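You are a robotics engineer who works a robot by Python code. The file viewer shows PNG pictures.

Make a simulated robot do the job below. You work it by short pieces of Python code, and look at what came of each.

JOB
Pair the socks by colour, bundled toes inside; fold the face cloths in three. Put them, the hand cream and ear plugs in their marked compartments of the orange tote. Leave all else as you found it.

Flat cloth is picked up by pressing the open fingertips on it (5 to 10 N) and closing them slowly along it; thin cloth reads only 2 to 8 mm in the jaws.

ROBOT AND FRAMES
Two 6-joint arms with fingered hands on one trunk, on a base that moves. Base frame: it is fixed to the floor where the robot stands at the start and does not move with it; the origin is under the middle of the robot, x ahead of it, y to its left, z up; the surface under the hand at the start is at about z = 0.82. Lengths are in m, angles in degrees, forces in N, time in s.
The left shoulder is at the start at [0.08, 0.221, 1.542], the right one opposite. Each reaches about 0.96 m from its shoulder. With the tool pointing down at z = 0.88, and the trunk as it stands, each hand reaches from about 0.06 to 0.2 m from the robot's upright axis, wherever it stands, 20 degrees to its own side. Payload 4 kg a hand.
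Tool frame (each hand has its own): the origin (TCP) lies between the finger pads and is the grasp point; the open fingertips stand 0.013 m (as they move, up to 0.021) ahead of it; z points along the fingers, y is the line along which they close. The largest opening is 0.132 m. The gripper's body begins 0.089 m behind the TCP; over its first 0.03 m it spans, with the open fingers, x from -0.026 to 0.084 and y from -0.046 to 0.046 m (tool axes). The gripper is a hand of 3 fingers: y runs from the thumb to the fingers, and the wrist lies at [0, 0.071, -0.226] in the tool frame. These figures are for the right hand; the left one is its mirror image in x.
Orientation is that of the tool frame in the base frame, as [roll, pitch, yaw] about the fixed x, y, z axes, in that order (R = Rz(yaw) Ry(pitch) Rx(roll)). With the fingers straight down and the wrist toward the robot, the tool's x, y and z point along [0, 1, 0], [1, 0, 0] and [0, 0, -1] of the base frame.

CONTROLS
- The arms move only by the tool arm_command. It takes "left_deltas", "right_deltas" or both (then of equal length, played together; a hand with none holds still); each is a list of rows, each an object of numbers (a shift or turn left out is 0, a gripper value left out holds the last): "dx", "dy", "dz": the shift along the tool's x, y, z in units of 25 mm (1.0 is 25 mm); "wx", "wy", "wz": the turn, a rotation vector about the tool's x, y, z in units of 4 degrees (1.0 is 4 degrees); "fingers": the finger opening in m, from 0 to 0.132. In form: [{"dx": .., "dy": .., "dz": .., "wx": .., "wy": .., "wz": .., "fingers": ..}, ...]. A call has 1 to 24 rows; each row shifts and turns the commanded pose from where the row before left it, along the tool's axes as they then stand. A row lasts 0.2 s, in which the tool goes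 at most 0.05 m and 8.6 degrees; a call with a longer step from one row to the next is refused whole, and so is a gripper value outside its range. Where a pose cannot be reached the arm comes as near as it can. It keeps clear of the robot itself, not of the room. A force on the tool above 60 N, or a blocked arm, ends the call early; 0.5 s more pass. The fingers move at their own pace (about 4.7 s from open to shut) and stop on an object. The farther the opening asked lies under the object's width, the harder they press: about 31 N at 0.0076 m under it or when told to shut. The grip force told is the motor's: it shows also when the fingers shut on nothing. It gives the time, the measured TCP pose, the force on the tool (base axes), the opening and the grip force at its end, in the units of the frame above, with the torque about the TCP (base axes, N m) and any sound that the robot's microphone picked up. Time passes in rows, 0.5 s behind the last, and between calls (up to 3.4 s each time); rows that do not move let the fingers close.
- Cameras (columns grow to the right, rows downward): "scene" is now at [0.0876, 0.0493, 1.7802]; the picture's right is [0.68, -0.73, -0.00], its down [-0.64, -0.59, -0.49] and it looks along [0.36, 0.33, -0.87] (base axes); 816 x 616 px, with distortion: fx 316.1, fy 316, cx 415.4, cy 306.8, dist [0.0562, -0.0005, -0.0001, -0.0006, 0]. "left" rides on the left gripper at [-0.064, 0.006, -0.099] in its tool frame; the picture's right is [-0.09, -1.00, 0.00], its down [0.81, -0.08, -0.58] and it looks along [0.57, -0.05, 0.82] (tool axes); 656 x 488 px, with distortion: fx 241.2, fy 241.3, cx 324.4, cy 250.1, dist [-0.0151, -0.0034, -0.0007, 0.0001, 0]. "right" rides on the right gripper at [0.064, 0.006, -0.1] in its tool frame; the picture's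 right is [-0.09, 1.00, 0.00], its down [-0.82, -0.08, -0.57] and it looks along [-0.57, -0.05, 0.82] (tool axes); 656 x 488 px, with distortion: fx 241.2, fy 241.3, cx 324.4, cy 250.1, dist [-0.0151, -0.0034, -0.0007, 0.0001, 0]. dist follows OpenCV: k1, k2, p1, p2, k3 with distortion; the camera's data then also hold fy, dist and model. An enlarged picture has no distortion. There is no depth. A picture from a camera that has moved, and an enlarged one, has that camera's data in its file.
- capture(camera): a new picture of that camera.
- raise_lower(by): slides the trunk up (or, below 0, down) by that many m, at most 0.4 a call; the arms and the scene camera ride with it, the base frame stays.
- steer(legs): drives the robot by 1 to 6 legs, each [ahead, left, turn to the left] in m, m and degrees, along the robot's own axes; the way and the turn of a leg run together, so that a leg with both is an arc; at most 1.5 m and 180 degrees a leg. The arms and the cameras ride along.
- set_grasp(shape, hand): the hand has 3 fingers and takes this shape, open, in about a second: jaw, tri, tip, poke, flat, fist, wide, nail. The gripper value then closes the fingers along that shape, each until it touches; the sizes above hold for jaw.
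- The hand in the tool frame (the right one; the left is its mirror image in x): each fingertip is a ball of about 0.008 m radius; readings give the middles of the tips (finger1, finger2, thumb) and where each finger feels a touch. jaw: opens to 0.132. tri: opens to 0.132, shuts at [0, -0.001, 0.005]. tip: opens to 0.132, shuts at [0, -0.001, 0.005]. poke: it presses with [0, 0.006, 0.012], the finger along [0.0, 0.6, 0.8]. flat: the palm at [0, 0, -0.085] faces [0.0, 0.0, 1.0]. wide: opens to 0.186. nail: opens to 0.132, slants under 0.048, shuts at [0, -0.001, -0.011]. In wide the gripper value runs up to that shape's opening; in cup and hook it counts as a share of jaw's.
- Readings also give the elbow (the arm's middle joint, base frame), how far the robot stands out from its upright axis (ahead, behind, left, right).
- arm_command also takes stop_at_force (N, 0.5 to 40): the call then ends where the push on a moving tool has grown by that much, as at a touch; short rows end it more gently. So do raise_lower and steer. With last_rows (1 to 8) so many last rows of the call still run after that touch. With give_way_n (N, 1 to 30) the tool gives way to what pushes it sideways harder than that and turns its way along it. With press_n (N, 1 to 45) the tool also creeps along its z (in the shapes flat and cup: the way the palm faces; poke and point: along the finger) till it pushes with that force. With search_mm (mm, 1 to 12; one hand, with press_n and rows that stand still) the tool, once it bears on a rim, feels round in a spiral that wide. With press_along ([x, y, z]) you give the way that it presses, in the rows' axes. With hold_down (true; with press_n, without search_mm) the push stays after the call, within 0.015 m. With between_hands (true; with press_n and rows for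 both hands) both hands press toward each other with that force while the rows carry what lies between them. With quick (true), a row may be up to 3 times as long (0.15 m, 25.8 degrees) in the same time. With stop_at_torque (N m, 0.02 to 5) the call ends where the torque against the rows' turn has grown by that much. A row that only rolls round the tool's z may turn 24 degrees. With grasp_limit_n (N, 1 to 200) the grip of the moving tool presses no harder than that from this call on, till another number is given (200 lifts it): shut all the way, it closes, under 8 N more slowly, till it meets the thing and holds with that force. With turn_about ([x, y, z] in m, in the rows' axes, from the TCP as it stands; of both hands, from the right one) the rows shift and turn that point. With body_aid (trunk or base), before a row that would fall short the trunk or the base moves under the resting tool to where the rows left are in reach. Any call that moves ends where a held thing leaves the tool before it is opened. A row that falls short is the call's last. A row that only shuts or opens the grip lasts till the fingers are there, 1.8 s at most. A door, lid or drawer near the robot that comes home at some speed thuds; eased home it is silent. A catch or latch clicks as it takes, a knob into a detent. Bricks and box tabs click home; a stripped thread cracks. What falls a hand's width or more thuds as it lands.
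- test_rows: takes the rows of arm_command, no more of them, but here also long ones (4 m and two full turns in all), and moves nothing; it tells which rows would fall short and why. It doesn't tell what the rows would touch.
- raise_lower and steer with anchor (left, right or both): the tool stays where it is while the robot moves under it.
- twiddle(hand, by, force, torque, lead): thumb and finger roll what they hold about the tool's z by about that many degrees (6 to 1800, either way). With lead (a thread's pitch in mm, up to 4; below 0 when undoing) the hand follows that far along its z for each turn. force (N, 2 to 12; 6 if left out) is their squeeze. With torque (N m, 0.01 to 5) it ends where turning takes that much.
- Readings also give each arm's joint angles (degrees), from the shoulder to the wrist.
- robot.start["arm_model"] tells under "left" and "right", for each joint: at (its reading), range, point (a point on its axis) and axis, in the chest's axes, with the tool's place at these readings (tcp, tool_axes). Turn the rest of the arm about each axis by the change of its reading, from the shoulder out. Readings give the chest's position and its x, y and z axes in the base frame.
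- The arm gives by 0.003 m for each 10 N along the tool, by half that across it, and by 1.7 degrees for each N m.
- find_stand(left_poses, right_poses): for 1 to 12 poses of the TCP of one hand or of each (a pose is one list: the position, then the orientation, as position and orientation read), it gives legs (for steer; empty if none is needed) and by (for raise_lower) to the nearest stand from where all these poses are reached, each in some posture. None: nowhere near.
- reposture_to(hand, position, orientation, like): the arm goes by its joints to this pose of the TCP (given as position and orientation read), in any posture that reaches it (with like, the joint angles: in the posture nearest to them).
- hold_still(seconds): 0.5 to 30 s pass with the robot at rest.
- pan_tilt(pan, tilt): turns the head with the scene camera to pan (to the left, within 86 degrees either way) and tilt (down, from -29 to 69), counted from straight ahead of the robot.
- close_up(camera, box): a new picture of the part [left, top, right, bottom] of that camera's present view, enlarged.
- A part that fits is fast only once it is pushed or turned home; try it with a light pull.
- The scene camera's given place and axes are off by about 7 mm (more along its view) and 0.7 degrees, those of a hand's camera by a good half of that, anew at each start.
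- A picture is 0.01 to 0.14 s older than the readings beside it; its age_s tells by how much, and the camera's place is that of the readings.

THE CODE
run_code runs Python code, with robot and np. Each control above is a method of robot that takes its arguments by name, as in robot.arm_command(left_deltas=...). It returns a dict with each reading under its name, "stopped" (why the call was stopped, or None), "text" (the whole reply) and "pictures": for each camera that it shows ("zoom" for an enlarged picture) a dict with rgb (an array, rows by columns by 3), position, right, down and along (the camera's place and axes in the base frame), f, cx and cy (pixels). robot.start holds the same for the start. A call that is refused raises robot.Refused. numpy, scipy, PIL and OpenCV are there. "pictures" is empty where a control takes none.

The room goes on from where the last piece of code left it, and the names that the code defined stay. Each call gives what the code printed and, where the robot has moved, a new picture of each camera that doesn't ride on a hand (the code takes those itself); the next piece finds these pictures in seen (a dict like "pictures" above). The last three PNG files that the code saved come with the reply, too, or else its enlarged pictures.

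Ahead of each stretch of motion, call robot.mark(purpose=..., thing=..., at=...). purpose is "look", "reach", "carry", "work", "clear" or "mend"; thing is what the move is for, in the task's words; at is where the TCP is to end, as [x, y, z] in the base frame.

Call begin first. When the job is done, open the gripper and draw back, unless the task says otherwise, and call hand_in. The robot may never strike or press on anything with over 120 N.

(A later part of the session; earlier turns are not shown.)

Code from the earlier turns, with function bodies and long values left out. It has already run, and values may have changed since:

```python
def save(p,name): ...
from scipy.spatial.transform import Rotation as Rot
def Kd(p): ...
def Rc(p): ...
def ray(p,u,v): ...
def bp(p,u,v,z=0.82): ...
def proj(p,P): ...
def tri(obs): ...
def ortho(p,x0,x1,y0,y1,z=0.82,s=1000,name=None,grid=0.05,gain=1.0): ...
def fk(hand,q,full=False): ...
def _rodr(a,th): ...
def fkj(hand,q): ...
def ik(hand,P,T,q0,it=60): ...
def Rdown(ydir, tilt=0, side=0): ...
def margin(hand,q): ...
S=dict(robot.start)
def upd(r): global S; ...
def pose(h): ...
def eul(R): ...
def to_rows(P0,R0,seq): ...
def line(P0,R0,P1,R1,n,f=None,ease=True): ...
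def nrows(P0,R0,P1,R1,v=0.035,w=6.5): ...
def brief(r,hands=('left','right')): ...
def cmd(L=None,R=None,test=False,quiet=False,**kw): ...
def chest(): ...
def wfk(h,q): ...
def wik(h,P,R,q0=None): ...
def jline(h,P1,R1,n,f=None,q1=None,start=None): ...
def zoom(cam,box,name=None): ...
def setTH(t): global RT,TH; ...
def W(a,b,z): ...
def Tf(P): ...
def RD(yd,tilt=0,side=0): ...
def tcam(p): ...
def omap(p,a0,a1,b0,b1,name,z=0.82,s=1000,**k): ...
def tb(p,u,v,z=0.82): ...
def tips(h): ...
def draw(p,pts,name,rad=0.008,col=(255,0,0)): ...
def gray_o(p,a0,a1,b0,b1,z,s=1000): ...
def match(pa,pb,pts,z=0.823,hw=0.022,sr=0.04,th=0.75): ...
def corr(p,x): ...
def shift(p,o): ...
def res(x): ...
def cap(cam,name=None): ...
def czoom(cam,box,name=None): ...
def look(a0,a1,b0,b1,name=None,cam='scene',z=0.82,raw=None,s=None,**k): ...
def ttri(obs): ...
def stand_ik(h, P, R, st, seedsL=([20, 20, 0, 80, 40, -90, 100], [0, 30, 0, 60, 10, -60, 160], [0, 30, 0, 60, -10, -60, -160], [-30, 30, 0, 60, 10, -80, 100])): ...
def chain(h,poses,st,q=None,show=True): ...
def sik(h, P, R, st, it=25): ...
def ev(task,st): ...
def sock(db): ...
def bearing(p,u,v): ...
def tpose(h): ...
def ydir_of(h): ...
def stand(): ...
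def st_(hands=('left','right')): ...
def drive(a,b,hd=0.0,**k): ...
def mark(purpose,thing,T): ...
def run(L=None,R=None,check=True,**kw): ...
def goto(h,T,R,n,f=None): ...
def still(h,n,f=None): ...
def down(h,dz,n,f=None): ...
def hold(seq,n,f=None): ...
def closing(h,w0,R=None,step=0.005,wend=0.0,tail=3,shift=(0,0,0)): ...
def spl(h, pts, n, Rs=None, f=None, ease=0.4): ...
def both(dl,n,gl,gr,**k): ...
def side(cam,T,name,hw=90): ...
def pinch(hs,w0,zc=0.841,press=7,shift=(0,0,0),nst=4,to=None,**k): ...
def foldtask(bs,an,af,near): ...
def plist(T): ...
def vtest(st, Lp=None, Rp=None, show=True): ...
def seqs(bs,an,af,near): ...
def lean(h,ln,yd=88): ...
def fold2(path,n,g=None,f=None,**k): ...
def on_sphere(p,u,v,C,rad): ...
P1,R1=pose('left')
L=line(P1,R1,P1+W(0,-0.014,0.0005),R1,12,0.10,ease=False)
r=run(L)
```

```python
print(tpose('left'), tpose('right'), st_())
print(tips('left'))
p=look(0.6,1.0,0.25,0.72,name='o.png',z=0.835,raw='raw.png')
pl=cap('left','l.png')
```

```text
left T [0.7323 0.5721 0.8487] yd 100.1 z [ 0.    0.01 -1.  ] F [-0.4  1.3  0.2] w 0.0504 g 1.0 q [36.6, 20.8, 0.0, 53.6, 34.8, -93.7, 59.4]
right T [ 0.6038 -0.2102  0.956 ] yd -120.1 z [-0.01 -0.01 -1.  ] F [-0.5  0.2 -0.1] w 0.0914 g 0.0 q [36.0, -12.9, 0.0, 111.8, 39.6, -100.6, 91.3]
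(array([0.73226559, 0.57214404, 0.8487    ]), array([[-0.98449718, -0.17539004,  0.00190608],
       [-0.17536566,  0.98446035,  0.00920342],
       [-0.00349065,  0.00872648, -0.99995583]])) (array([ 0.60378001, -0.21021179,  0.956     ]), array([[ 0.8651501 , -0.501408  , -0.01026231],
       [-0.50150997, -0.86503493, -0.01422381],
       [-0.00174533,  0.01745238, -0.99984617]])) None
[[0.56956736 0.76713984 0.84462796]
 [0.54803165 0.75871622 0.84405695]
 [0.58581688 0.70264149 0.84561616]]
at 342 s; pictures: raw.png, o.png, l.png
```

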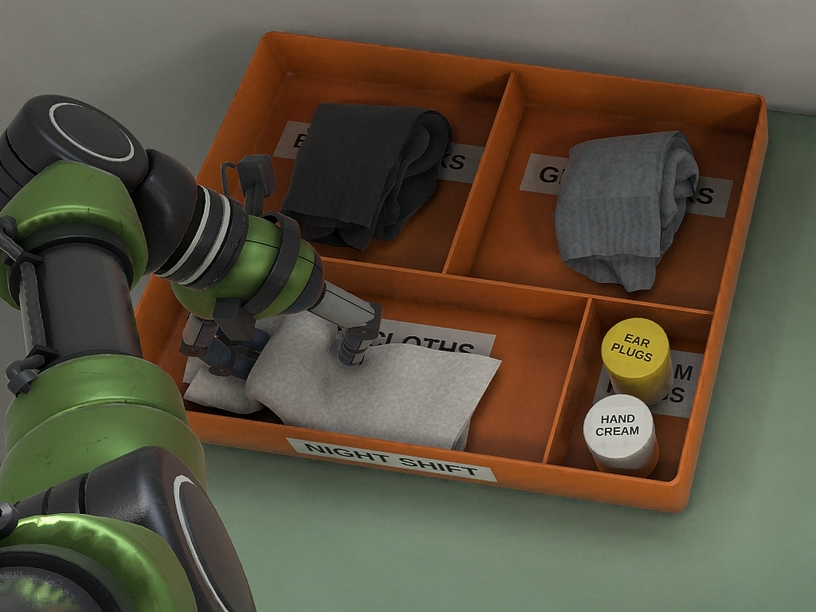

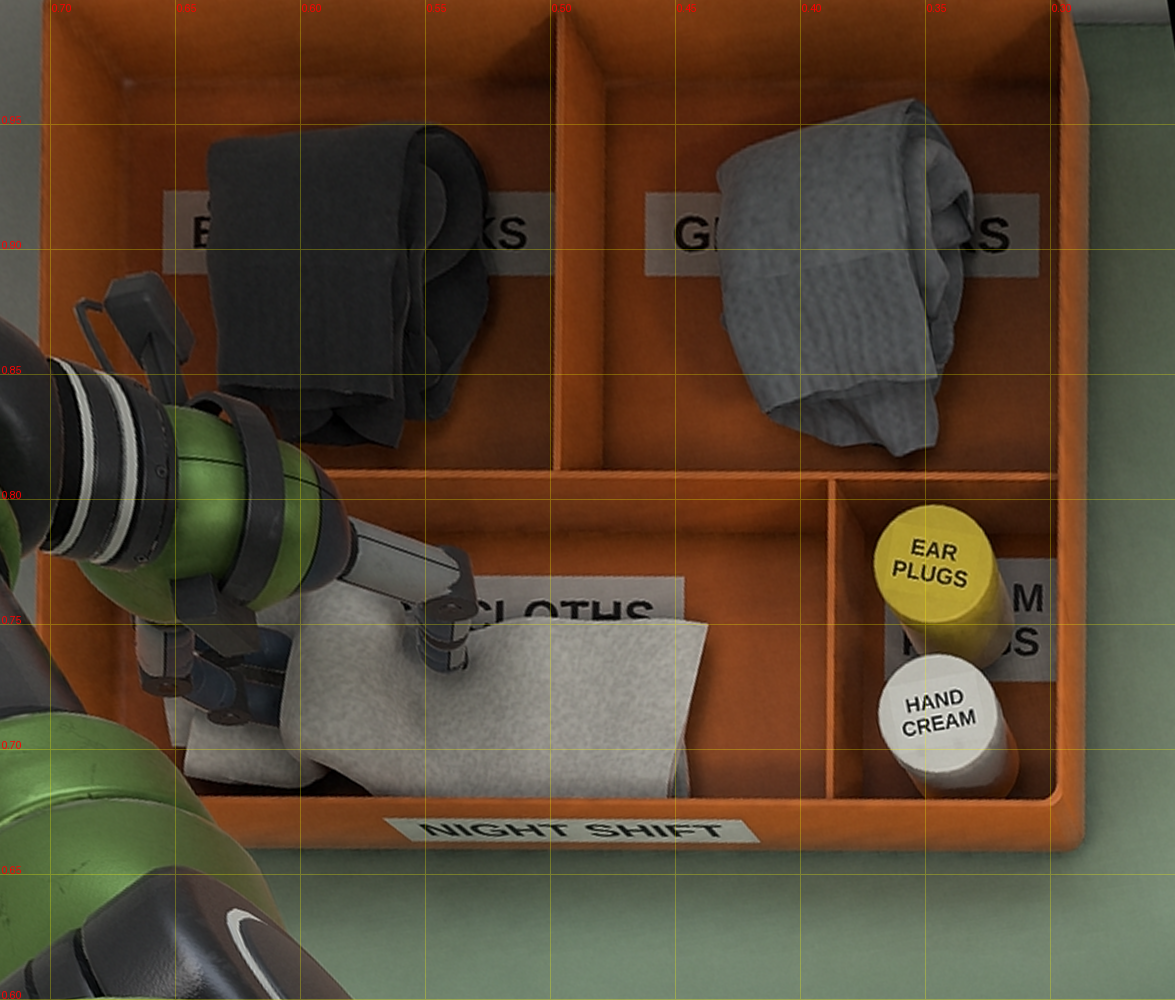

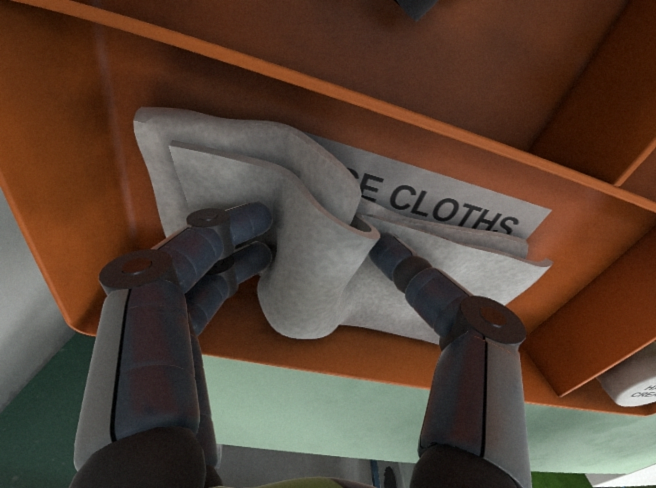

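```python
mark('mend','pale face cloth (ridge)',(0.712,0.487,0.85))
s1=spl('left',[(0.7323,0.5721,0.858),(0.731,0.568,0.885)],5,f=0.068)
r=run(s1,None,grasp_limit_n=200)
pl=cap('left','l.png')
```

```text
t: 343.8 | left joints allow a turn about the tool's z of: [50.0, -100.0]
left T [0.7309 0.5673 0.8853] yd 100.1 z [ 0.    0.01 -1.  ] F [-0.3 -0.4 -1.1] w 0.0674 g 0.1 q [36.3, 17.7, 0.0, 64.6, 35.5, -100.0, 64.2]
at 344 s; pictures: scene, l.png
```

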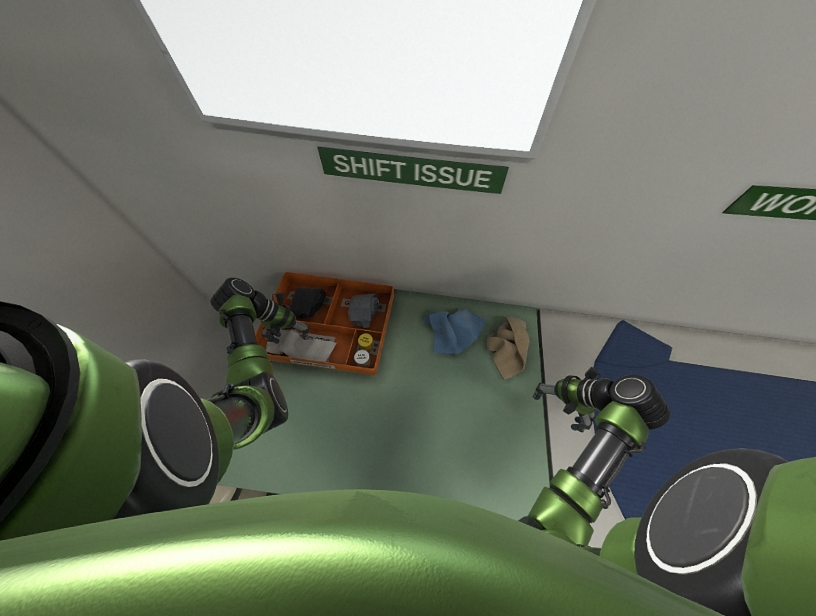

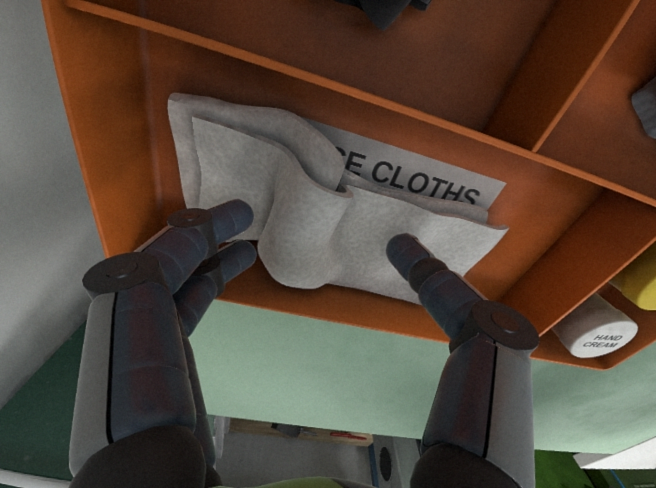

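```python
mark('mend','pale face cloth (ridge)',(0.713,0.487,0.848))
s1=spl('left',[(0.727,0.55,0.897),(0.718,0.51,0.893),(0.714,0.492,0.872),(0.713,0.489,0.850)],13,Rs=RD(92),f=0.0)
r=run(s1,None,grasp_limit_n=8)
pl=cap('left','l.png')
p=look(0.64,0.84,0.33,0.70,name='o.png',z=0.835,raw='raw.png')
```

```text
t: 346.9 | left joints allow a turn about the tool's z of: [240.0, -100.0]
left T [0.7128 0.4887 0.8503] yd 91.8 z [-0.01  0.   -1.  ] F [ 0.   0.1 -0.3] w 0.0 g 7.9 q [28.8, 11.2, 0.0, 67.5, 35.1, -98.0, 61.9]
at 347 s; pictures: scene, l.png, raw.png, o.png
```

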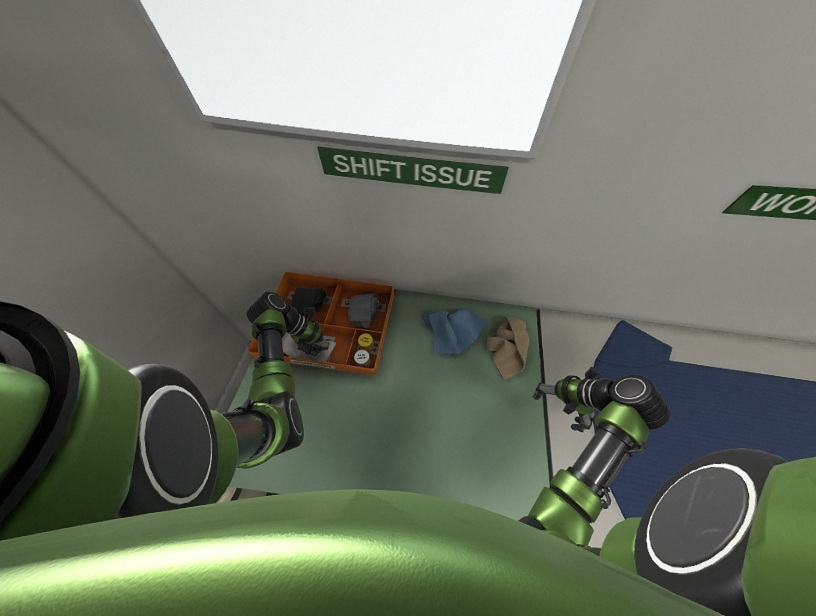

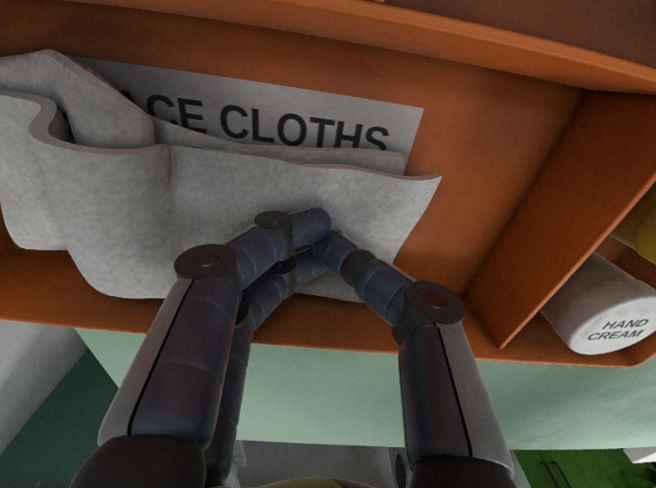

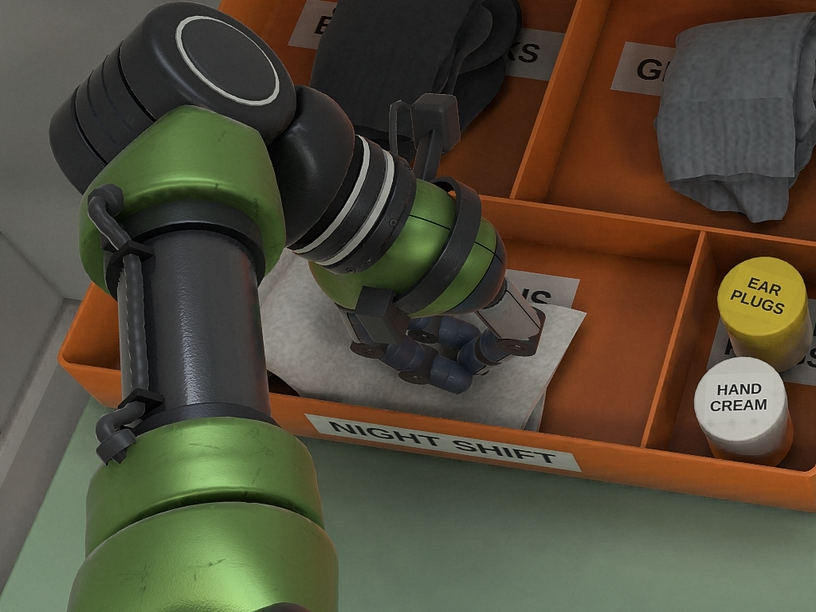

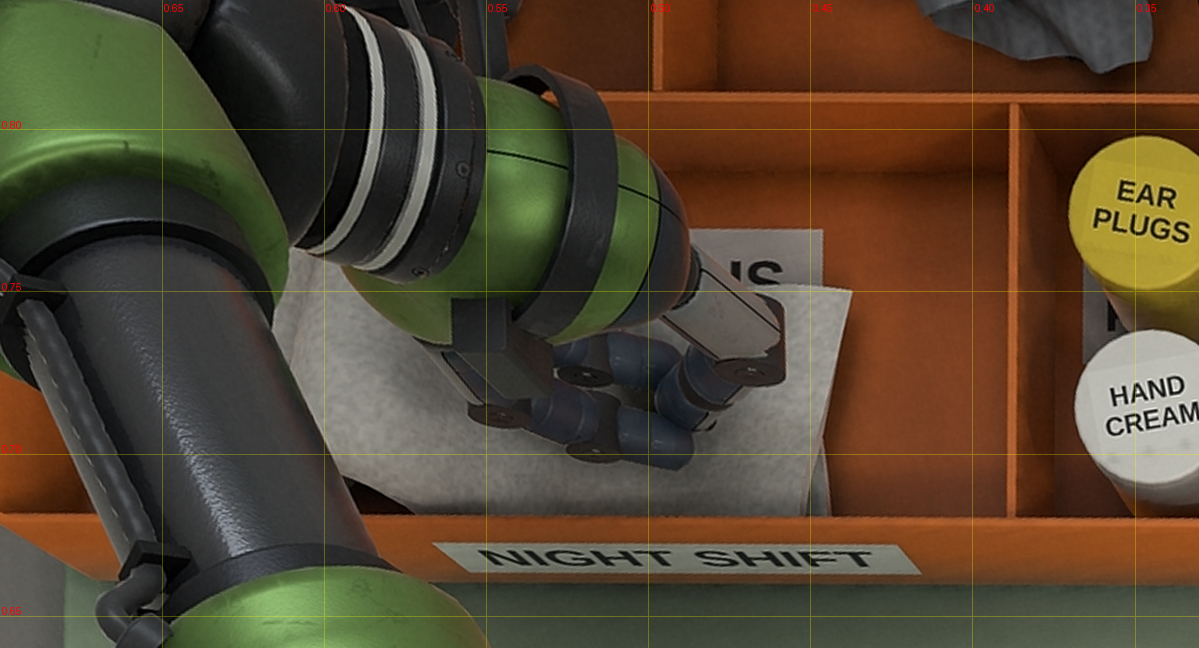

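```python
mark('mend','pale face cloth (ridge)',(0.730,0.444,0.842))
P,R=pose('left')
P1=W(0.713,0.489,0.844);P2=W(0.730,0.444,0.844)
s=line(P,R,P1,R,1,None,ease=False);s=hold(s,3)+line(P1,R,P2,R,8,None)
r=run(s,None,press_n=3)
pl=cap('left','l.png')
p=look(0.64,0.84,0.33,0.70,name='o.png',z=0.835,raw='raw.png')
```

```text
t: 349.8 | left joints allow a turn about the tool's z of: [250.0, -90.0]
left T [0.7294 0.4444 0.846 ] yd 91.8 z [-0.01  0.   -1.  ] F [-0.9  1.9  1.5] w 0.0 g 8.3 q [22.5, 10.7, 0.0, 67.5, 36.7, -93.9, 66.6]
at 350 s; pictures: scene, l.png, raw.png, o.png
```

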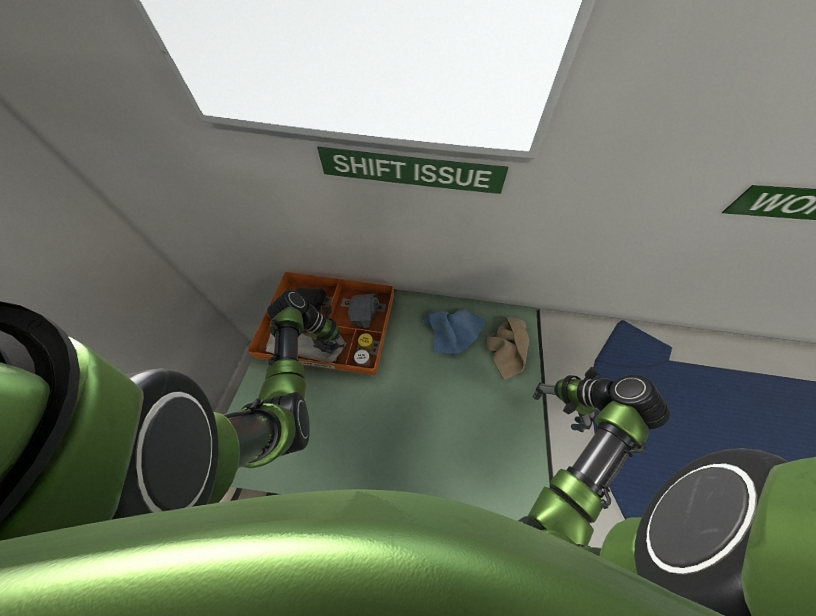

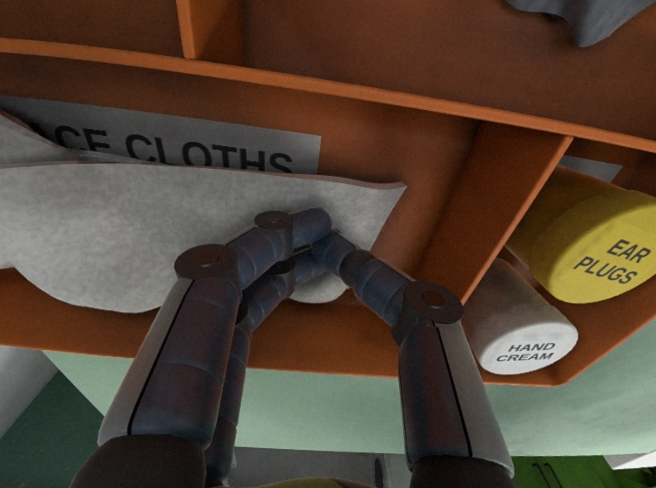

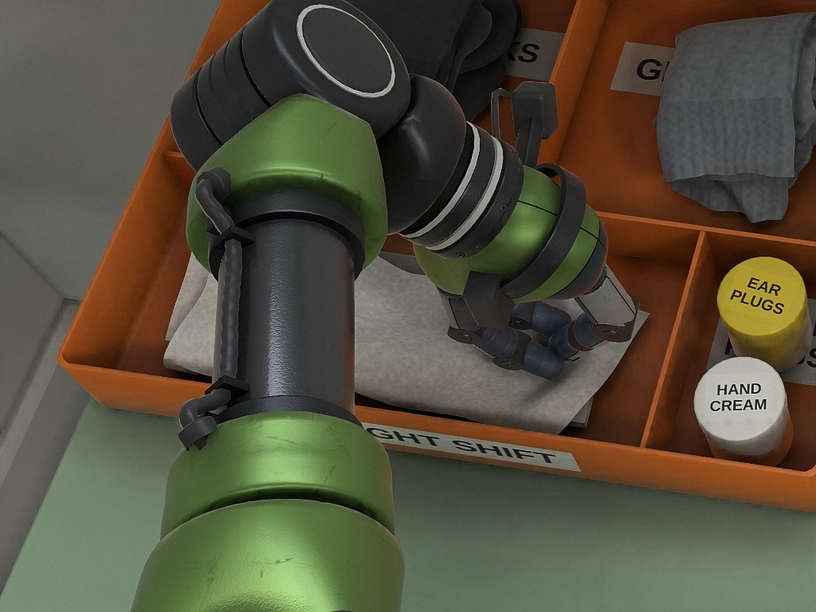

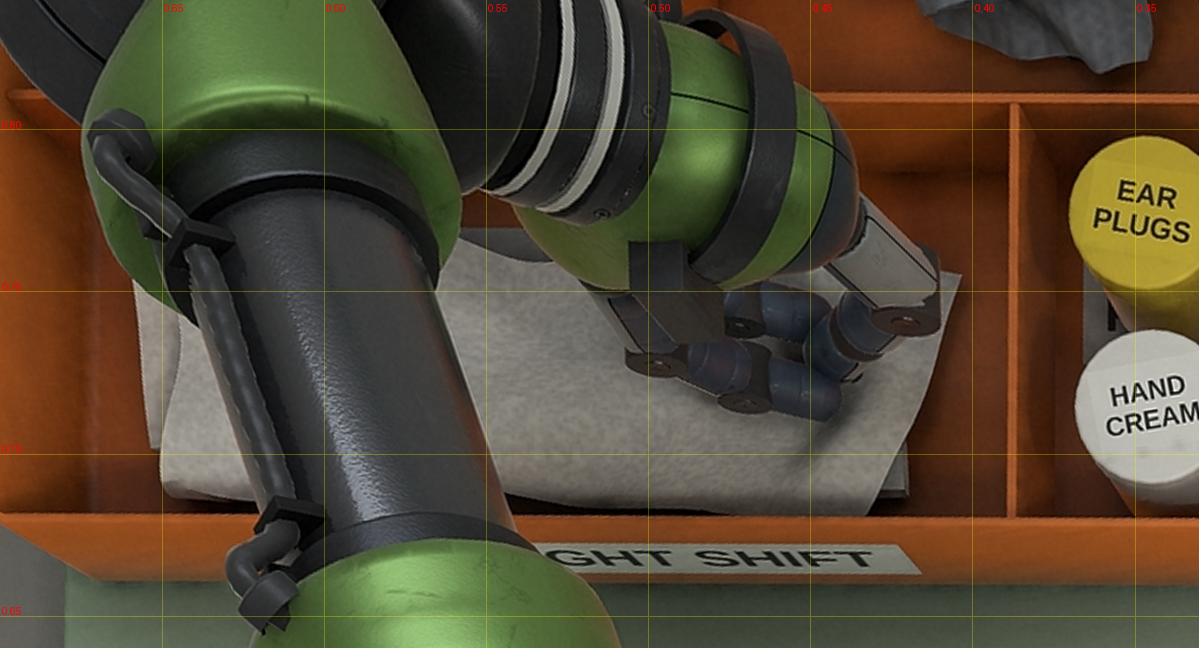

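```python
mark('mend','pale face cloth (ridge)',(0.732,0.430,0.845))
P,R=pose('left')
P2=W(0.733,0.430,0.8455)
s=still('left',2)+line(P,R,P2,RD(104),5,None)
r=run(s,None,press_n=4)
pl=cap('left','l.png')
p=look(0.64,0.84,0.33,0.70,name='o.png',z=0.835,raw='raw.png')
```

```text
t: 351.7 | left joints allow a turn about the tool's z of: [260.0, -80.0]
left T [0.7333 0.4301 0.8433] yd 103.8 z [ 0.01 -0.   -1.  ] F [-0.9  1.6  2.4] w 0.0 g 8.0 q [21.3, 7.7, 0.0, 70.7, 39.9, -85.7, 76.4]
at 352 s; pictures: scene, l.png, raw.png, o.png
```

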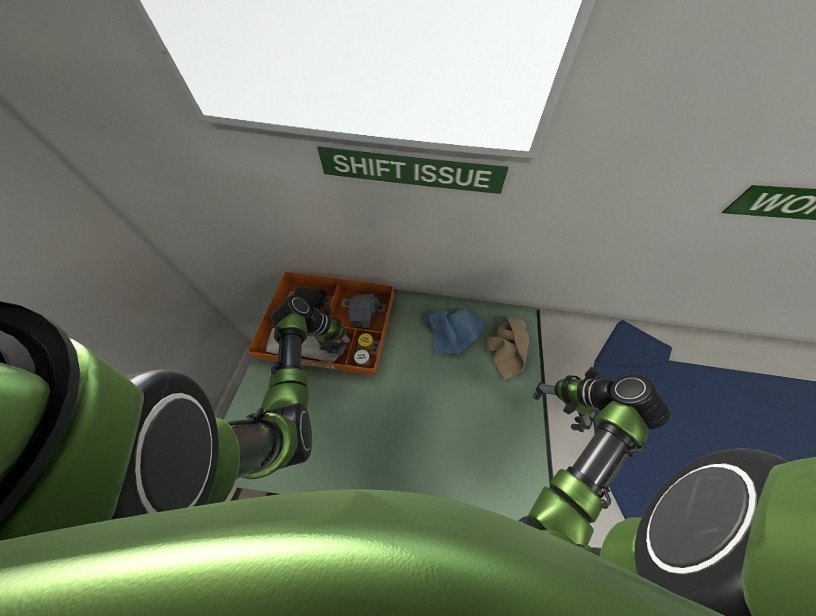

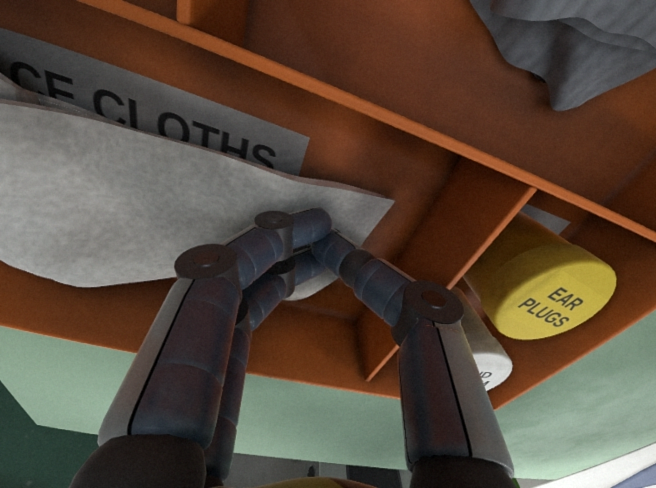

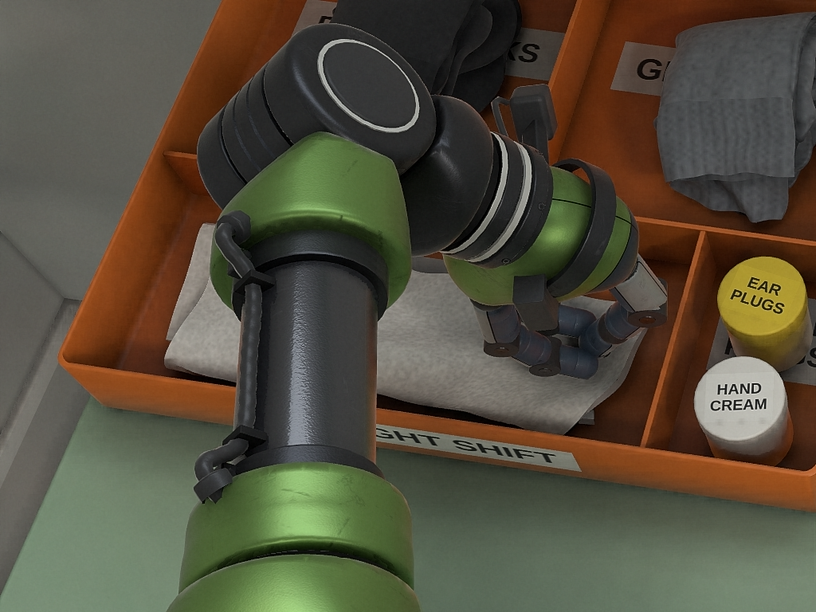

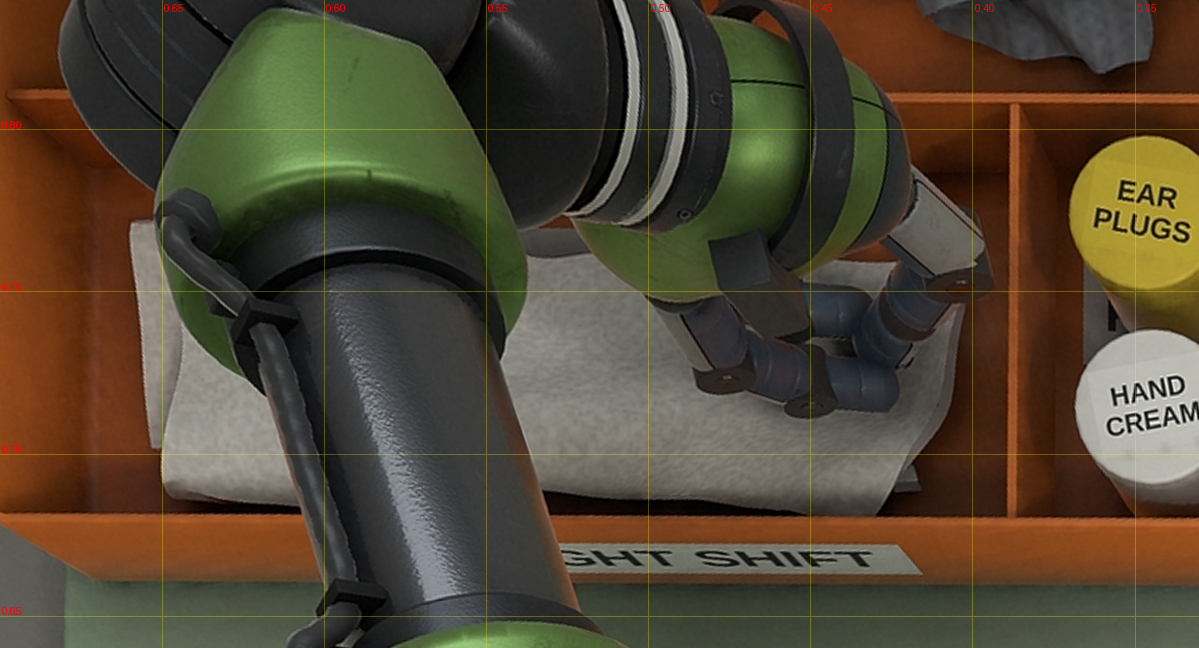

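```python
p=look(0.68,1.0,-0.25,0.22,name='o.png',z=0.825,raw='raw.png',gain=1.5)
pr=cap('right','r.png')
```

```text
at 352 s; pictures: raw.png, o.png, r.png
```

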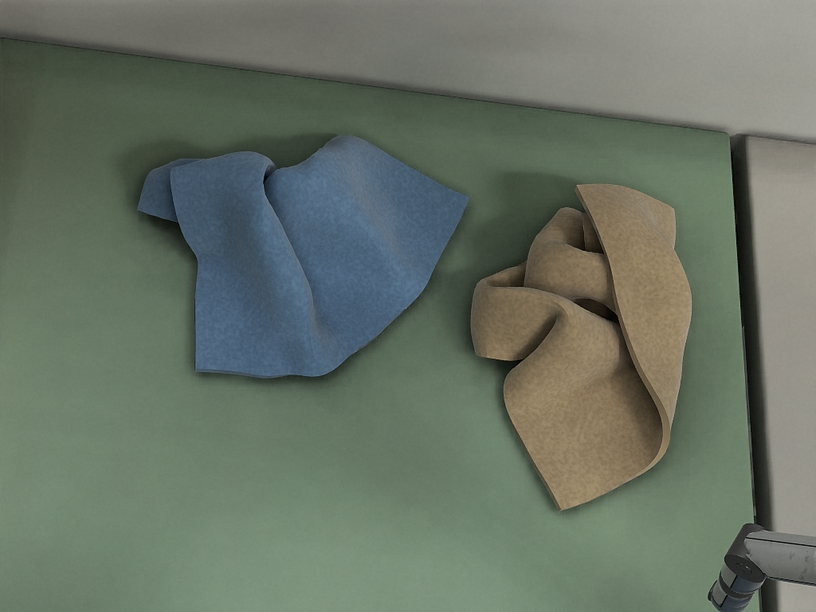

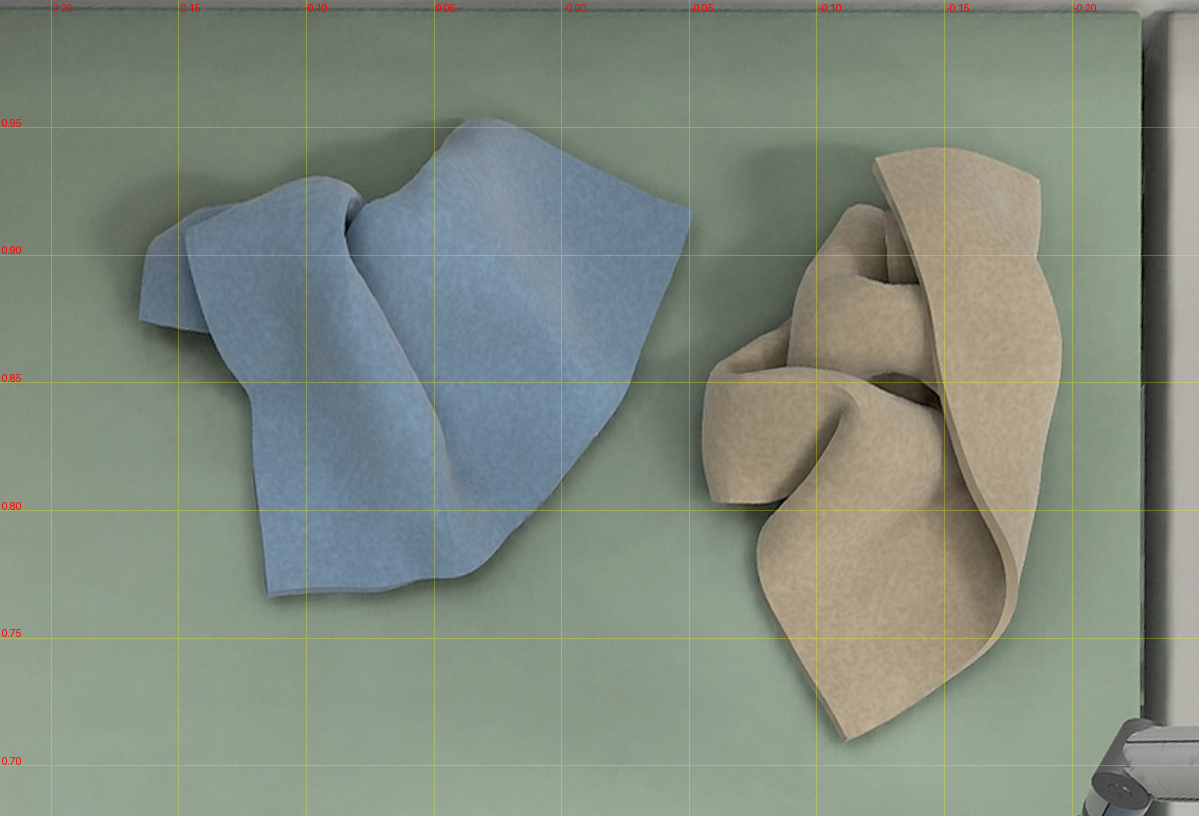

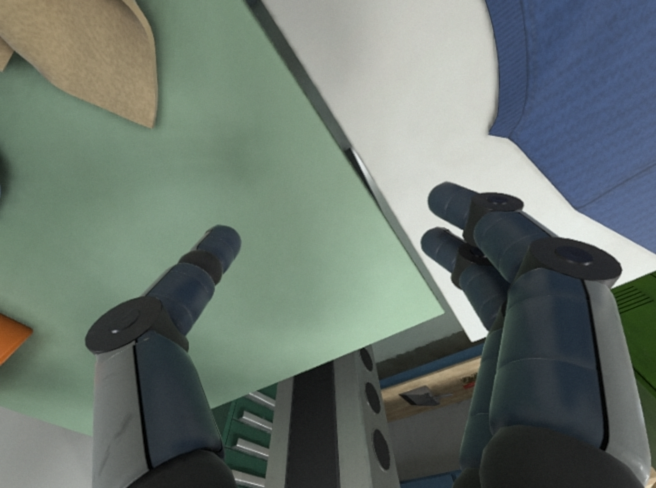

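```python
def mg(h,P,yd,st,tilt=0,sd=0): return round(sik(h,P,Rdown(yd,tilt,sd),st)[0])
for st in [(0.247,0.129,0,1.5416),(0.247,0.129,0,1.48),(0.247,0.129,0,1.44),(0.247,0.129,0,1.40),(0.285,0.11,0,1.5416),(0.285,0.11,0,1.48)]:
    print(st)
    print('  blue L',[(yd,tl,mg('left',(0.797,0.087,0.835),yd,st,tl)) for yd in(10,20,30) for tl in (0,8)])
    print('  blue R',[(yd,sd,mg('right',(0.89,-0.005,0.835),yd,st,0,sd)) for yd in(-110,-120) for sd in (0,8)])
    for aL in (0.53,0.565):
        out=[]
        for (b,z,ln) in[(0.22,1.07,0),(-0.02,0.85,0),(0.08,0.895,-18),(0.19,0.86,-35),(0.19,0.835,0),(0.0,0.865,35),(-0.03,0.9,27)]:
            out.append((mg('left',(aL,b,z),88,st,ln),mg('right',(aL+0.185,b,z),-88,st,-ln)))
        print('  fold',aL,out)
    print('  hang',mg('left',(0.70,0.1,1.10),60,st),mg('right',(0.84,-0.01,1.10),-100,st))
    print('  tote',mg('left',(0.725,0.455,1.02),183,st),mg('left',(0.729,0.615,0.862),183,st),mg('left',(0.72,0.33,1.12),165,st))
```

```text
(0.247, 0.129, 0, 1.5416)
  blue L [(10, 0, -14), (10, 8, -7), (20, 0, -12), (20, 8, -6), (30, 0, -10), (30, 8, -5)]
  blue R [(-110, 0, -1), (-110, 8, 35), (-120, 0, 24), (-120, 8, 39)]
  fold 0.53 [(9, 24), (41, 31), (46, 34), (22, 41), (45, 53), (20, 17), (21, 15)]
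  fold 0.565 [(11, 24), (46, 32), (50, 35), (23, 24), (46, 50), (24, 19), (25, 16)]
  hang -1 12
  tote 6 40 4
(0.247, 0.129, 0, 1.48)
  blue L [(10, 0, -3), (10, 8, 15), (20, 0, 10), (20, 8, 17), (30, 0, 21), (30, 8, 20)]
  blue R [(-110, 0, 47), (-110, 8, 53), (-120, 0, 51), (-120, 8, 59)]
  fold 0.53 [(1, 16), (35, 23), (35, 24), (19, 33), (37, 44), (20, 13), (20, 10)]
  fold 0.565 [(2, 17), (40, 24), (38, 25), (20, 36), (38, 45), (23, 15), (23, 12)]
  hang -14 6
  tote 5 34 2
(0.247, 0.129, 0, 1.44)
  blue L [(10, 0, 6), (10, 8, 6), (20, 0, 8), (20, 8, 9), (30, 0, 11), (30, 8, 12)]
  blue R [(-110, 0, 42), (-110, 8, 47), (-120, 0, 48), (-120, 8, 53)]
  fold 0.53 [(-7, 11), (32, 18), (28, 18), (18, 26), (30, 39), (19, 11), (19, 7)]
  fold 0.565 [(-9, 12), (36, 19), (32, 19), (18, 29), (33, 39), (23, 13), (23, 9)]
  hang -22 1
  tote 3 31 0
(0.247, 0.129, 0, 1.4)
  blue L [(10, 0, -5), (10, 8, -2), (20, 0, 0), (20, 8, 2), (30, 0, 4), (30, 8, 6)]
  blue R [(-110, 0, 36), (-110, 8, 41), (-120, 0, 42), (-120, 8, 47)]
  fold 0.53 [(-18, 6), (29, 13), (22, 12), (16, 19), (24, 33), (16, 9), (16, 5)]
  fold 0.565 [(-21, 7), (33, 14), (26, 13), (16, 22), (27, 34), (16, 11), (16, 6)]
  hang -29 -5
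  tote 2 28 -2
(0.285, 0.11, 0, 1.5416)
  blue L [(10, 0, -4), (10, 8, 23), (20, 0, -2), (20, 8, 25), (30, 0, 14), (30, 8, 28)]
  blue R [(-110, 0, 40), (-110, 8, 50), (-120, 0, 44), (-120, 8, 52)]
  fold 0.53 [(4, 25), (37, 33), (41, 35), (16, 38), (39, 55), (16, 18), (17, 15)]
  fold 0.565 [(8, 25), (43, 33), (45, 35), (18, 35), (44, 55), (21, 19), (21, 17)]
  hang -4 12
  tote 12 45 7
(0.285, 0.11, 0, 1.48)
  blue L [(10, 0, 6), (10, 8, 8), (20, 0, 9), (20, 8, 11), (30, 0, 12), (30, 8, 14)]
  blue R [(-110, 0, 47), (-110, 8, 52), (-120, 0, 52), (-120, 8, 58)]
  fold 0.53 [(-10, 17), (31, 25), (31, 25), (13, 32), (34, 46), (16, 14), (16, 11)]
  fold 0.565 [(0, 17), (37, 25), (34, 25), (14, 35), (37, 46), (20, 16), (20, 12)]
  hang -18 5
  tote 9 39 4
at 352 s; pictures: none, as the robot has not moved
```

```python
st=(0.283,0.097,0,1.5416)
print([(yd,tl,mg('left',(0.799,0.083,0.835),yd,st,tl)) for yd in(10,15,20,25) for tl in (0,2,4)])
print([(yd,sd,mg('right',(0.893,-0.008,0.835),yd,st,0,sd)) for yd in(-110,) for sd in (0,4,8)])
for P,yd in [((0.76,0.09,0.95),35),((0.70,0.12,1.03),55),((0.63,0.17,1.07),75),((0.58,0.21,1.07),88)]:
    print('L',P,[(tl,sd,mg('left',P,yd,st,tl,sd)) for tl in(0,15,30) for sd in(0,-12)])
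for P,yd in [((0.88,0.0,0.95),-105),((0.85,0.06,1.03),-100),((0.81,0.14,1.07),-92),((0.765,0.21,1.07),-88)]:
    print('R',P,[(tl,sd,mg('right',P,yd,st,tl,sd)) for tl in(0,-15,-30) for sd in(0,12)])
vtest(st,[((0.76,0.12,0.96),Rdown(30,2)),((0.799,0.083,0.9),Rdown(18,2)),((0.799,0.083,0.835),Rdown(18,2))],[((0.86,-0.04,0.96),Rdown(-110)),((0.893,-0.008,0.9),Rdown(-110)),((0.893,-0.008,0.835),Rdown(-110))])
print(S['stands out'] if 'stands out' in S else [k for k in S.keys()])
```

```text
[(10, 0, -4), (10, 2, -2), (10, 4, 14), (15, 0, -4), (15, 2, -1), (15, 4, 20), (20, 0, -3), (20, 2, 10), (20, 4, 23), (25, 0, -1), (25, 2, 19), (25, 4, 26)]
[(-110, 0, 37), (-110, 4, 43), (-110, 8, 48)]
L (0.76, 0.09, 0.95) [(0, 0, 2), (0, -12, 7), (15, 0, 8), (15, -12, 14), (30, 0, 15), (30, -12, 22)]
L (0.7, 0.12, 1.03) [(0, 0, 0), (0, -12, 8), (15, 0, 2), (15, -12, 11), (30, 0, 4), (30, -12, 13)]
L (0.63, 0.17, 1.07) [(0, 0, 4), (0, -12, 14), (15, 0, 2), (15, -12, 13), (30, 0, 0), (30, -12, 10)]
L (0.58, 0.21, 1.07) [(0, 0, 10), (0, -12, 5), (15, 0, 7), (15, -12, 6), (30, 0, 2), (30, -12, 10)]
R (0.88, 0.0, 0.95) [(0, 0, 37), (0, 12, 45), (-15, 0, 38), (-15, 12, 48), (-30, 0, 37), (-30, 12, 47)]
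R (0.85, 0.06, 1.03) [(0, 0, 27), (0, 12, 35), (-15, 0, 31), (-15, 12, 40), (-30, 0, 33), (-30, 12, 43)]
R (0.81, 0.14, 1.07) [(0, 0, 23), (0, 12, 30), (-15, 0, 28), (-15, 12, 37), (-30, 0, 32), (-30, 12, 43)]
R (0.765, 0.21, 1.07) [(0, 0, 26), (0, 12, 33), (-15, 0, 32), (-15, 12, 41), (-30, 0, 37), (-30, 12, 44)]
(0.283, 0.097, 0, 1.5416) left hand would fall short: row 1 (row 1: joint 5 at its end (1 is at the shoulder); short by 0.032 m and 8.0 degrees; another posture of the arm reaches the last pose; w
[0.57, 0.29, 0.44, 0.46]
at 352 s; pictures: scene
```

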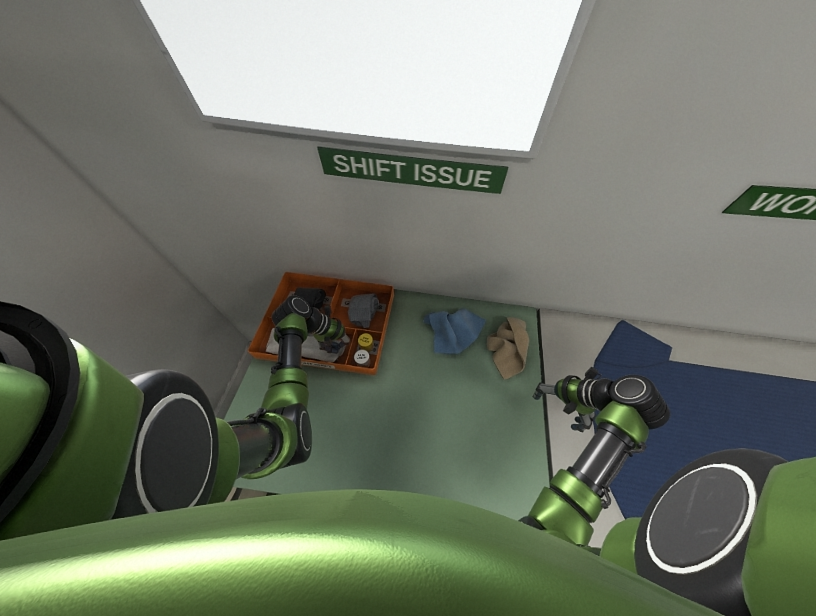

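```python
def chk(h,seq,st=None):
    st=st or stand()
    return [round(sik(h,Tf(P),RT.T@R,st)[0]) for P,R,_ in seq]
def steps(h,seq):
    P0,R0=pose(h);dm=0;am=0
    for P,R,_ in seq:
        dm=max(dm,np.linalg.norm(P-P0));am=max(am,np.degrees(Rot.from_matrix(R0.T@R).magnitude()));P0,R0=P,R
    return round(dm,3),round(am,1)
sL=spl('left',[(0.733,0.432,0.88),(0.733,0.42,0.935),(0.735,0.33,0.962),(0.745,0.20,0.945),(0.755,0.122,0.91)],18,Rs=[RD(103),RD(99),RD(82,4,-4),RD(48,10,-6),RD(22,10,-4)],f=0.0)
sL=[(P,R,(None if i<3 else 0.036)) for i,(P,R,_) in enumerate(sL)]
sR=spl('right',[(0.72,-0.12,0.97),(0.853,0.018,0.935)],18,Rs=RD(-110,0,2),f=0.036)
print(chk('left',sL),steps('left',sL));print(chk('right',sR),steps('right',sR))
r=cmd(sL,sR,test=True)
```

```text
[27, 24, 21, 17, 15, 13, 12, 12, 12, 11, 11, 10, 10, 10, 9, 9, 9, 10] (np.float64(0.031), np.float64(7.1))
[15, 16, 17, 19, 20, 21, 23, 24, 26, 28, 29, 31, 33, 35, 37, 39, 41, 42] (np.float64(0.023), np.float64(0.7))
every row is in reach
left fingertips at the last pose, as now bent (base frame): [[0.715, 0.294, 0.908], [0.701, 0.313, 0.905], [0.702, 0.299, 0.907]]
right fingertips at the last pose, as now bent (base frame): [[0.83, 0.17, 0.93], [0.806, 0.172, 0.929], [0.829, 0.277, 0.93]]
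at 352 s; pictures: scene
```

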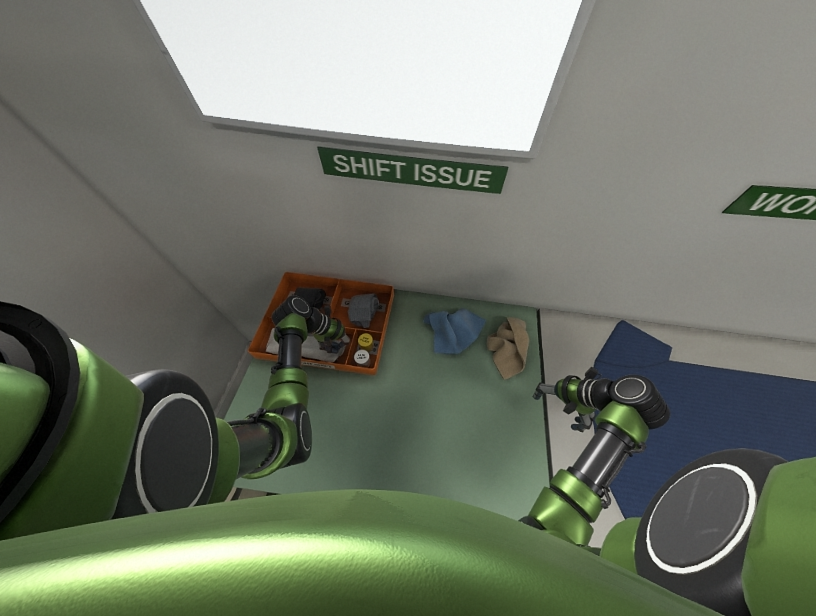

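```python
mark('reach','blue face cloth',(0.791,0.09,0.91))
r=run(sL[:10],sR[:10],grasp_limit_n=200)
p=look(0.64,0.84,0.33,0.70,name='o.png',z=0.83,raw='raw.png')
pl=cap('left','l.png')
```

```text
t: 354.2 | left joints allow a turn about the tool's z of: [20.0, -90.0] | right joints allow a turn about the tool's z of: [50.0, -40.0]
left T [0.7383 0.2883 0.9598] yd 71.2 z [ 0.11  0.06 -0.99] F [-0.4 -0.3 -0.9] w 0.0365 g 0.0 q [-1.0, 3.8, 0.0, 96.1, 35.2, -104.5, 77.8]
right T [ 0.7534 -0.0895  0.9677] yd -114.4 z [ 0.01 -0.01 -1.  ] F [-0.3  0.5 -0.7] w 0.0366 g 0.0 q [8.2, 2.1, 0.0, 98.7, 37.4, -87.4, 108.8]
at 354 s; pictures: scene, raw.png, o.png, l.png
```

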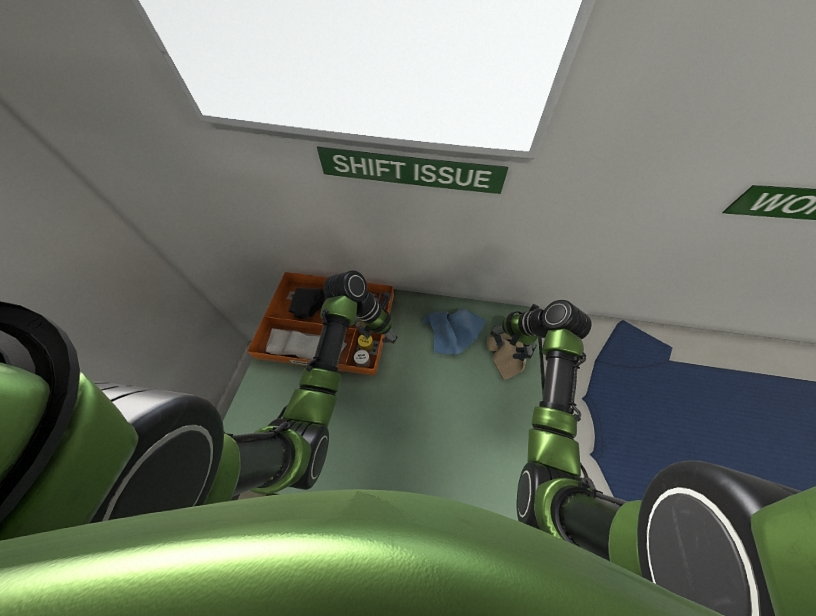

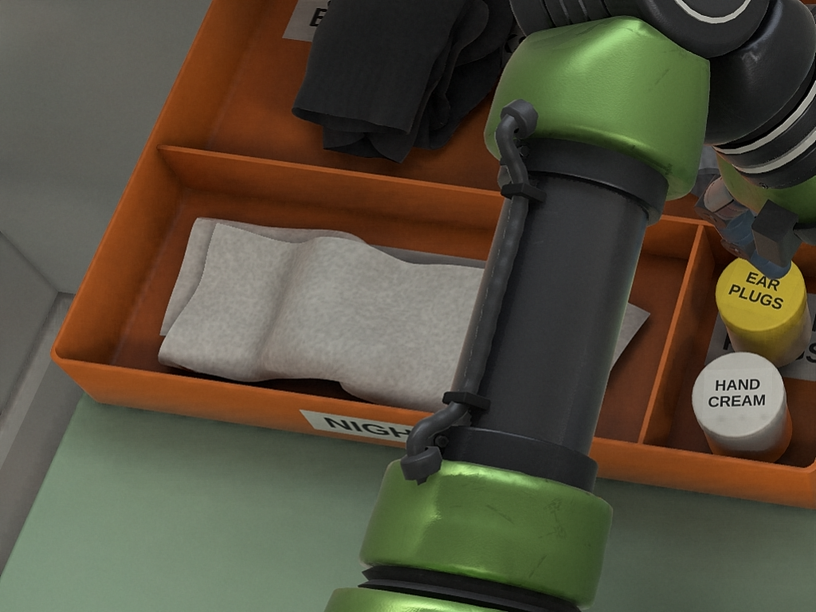

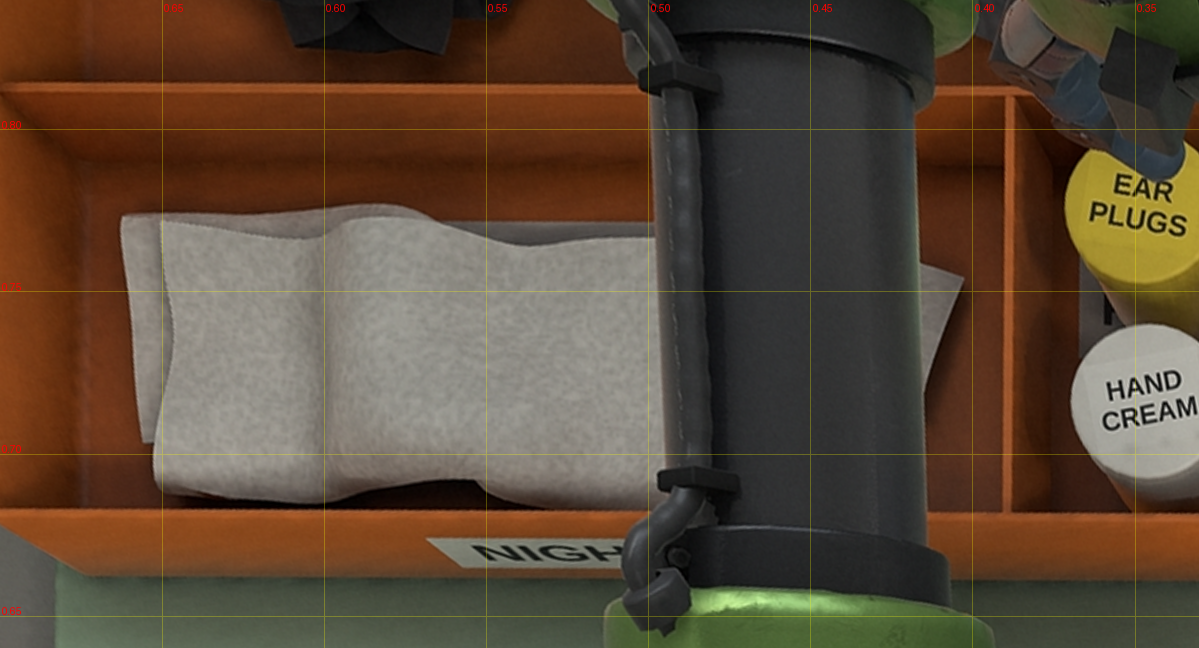

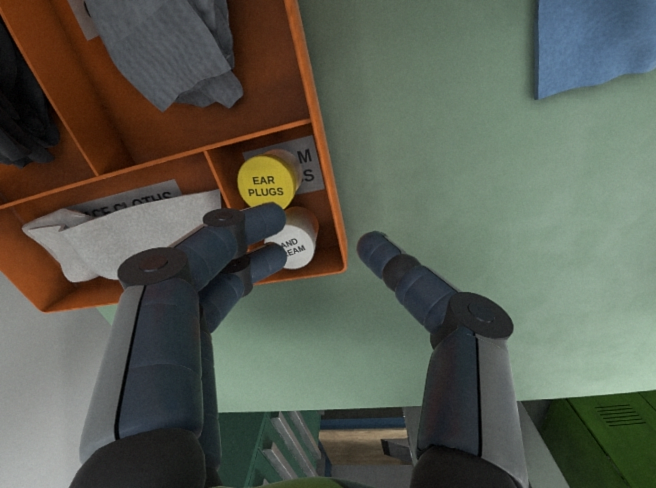

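```python
q=czoom('left',[10,170,230,335],'lz.png')
```

```text
at 354 s; pictures: lz.png
```

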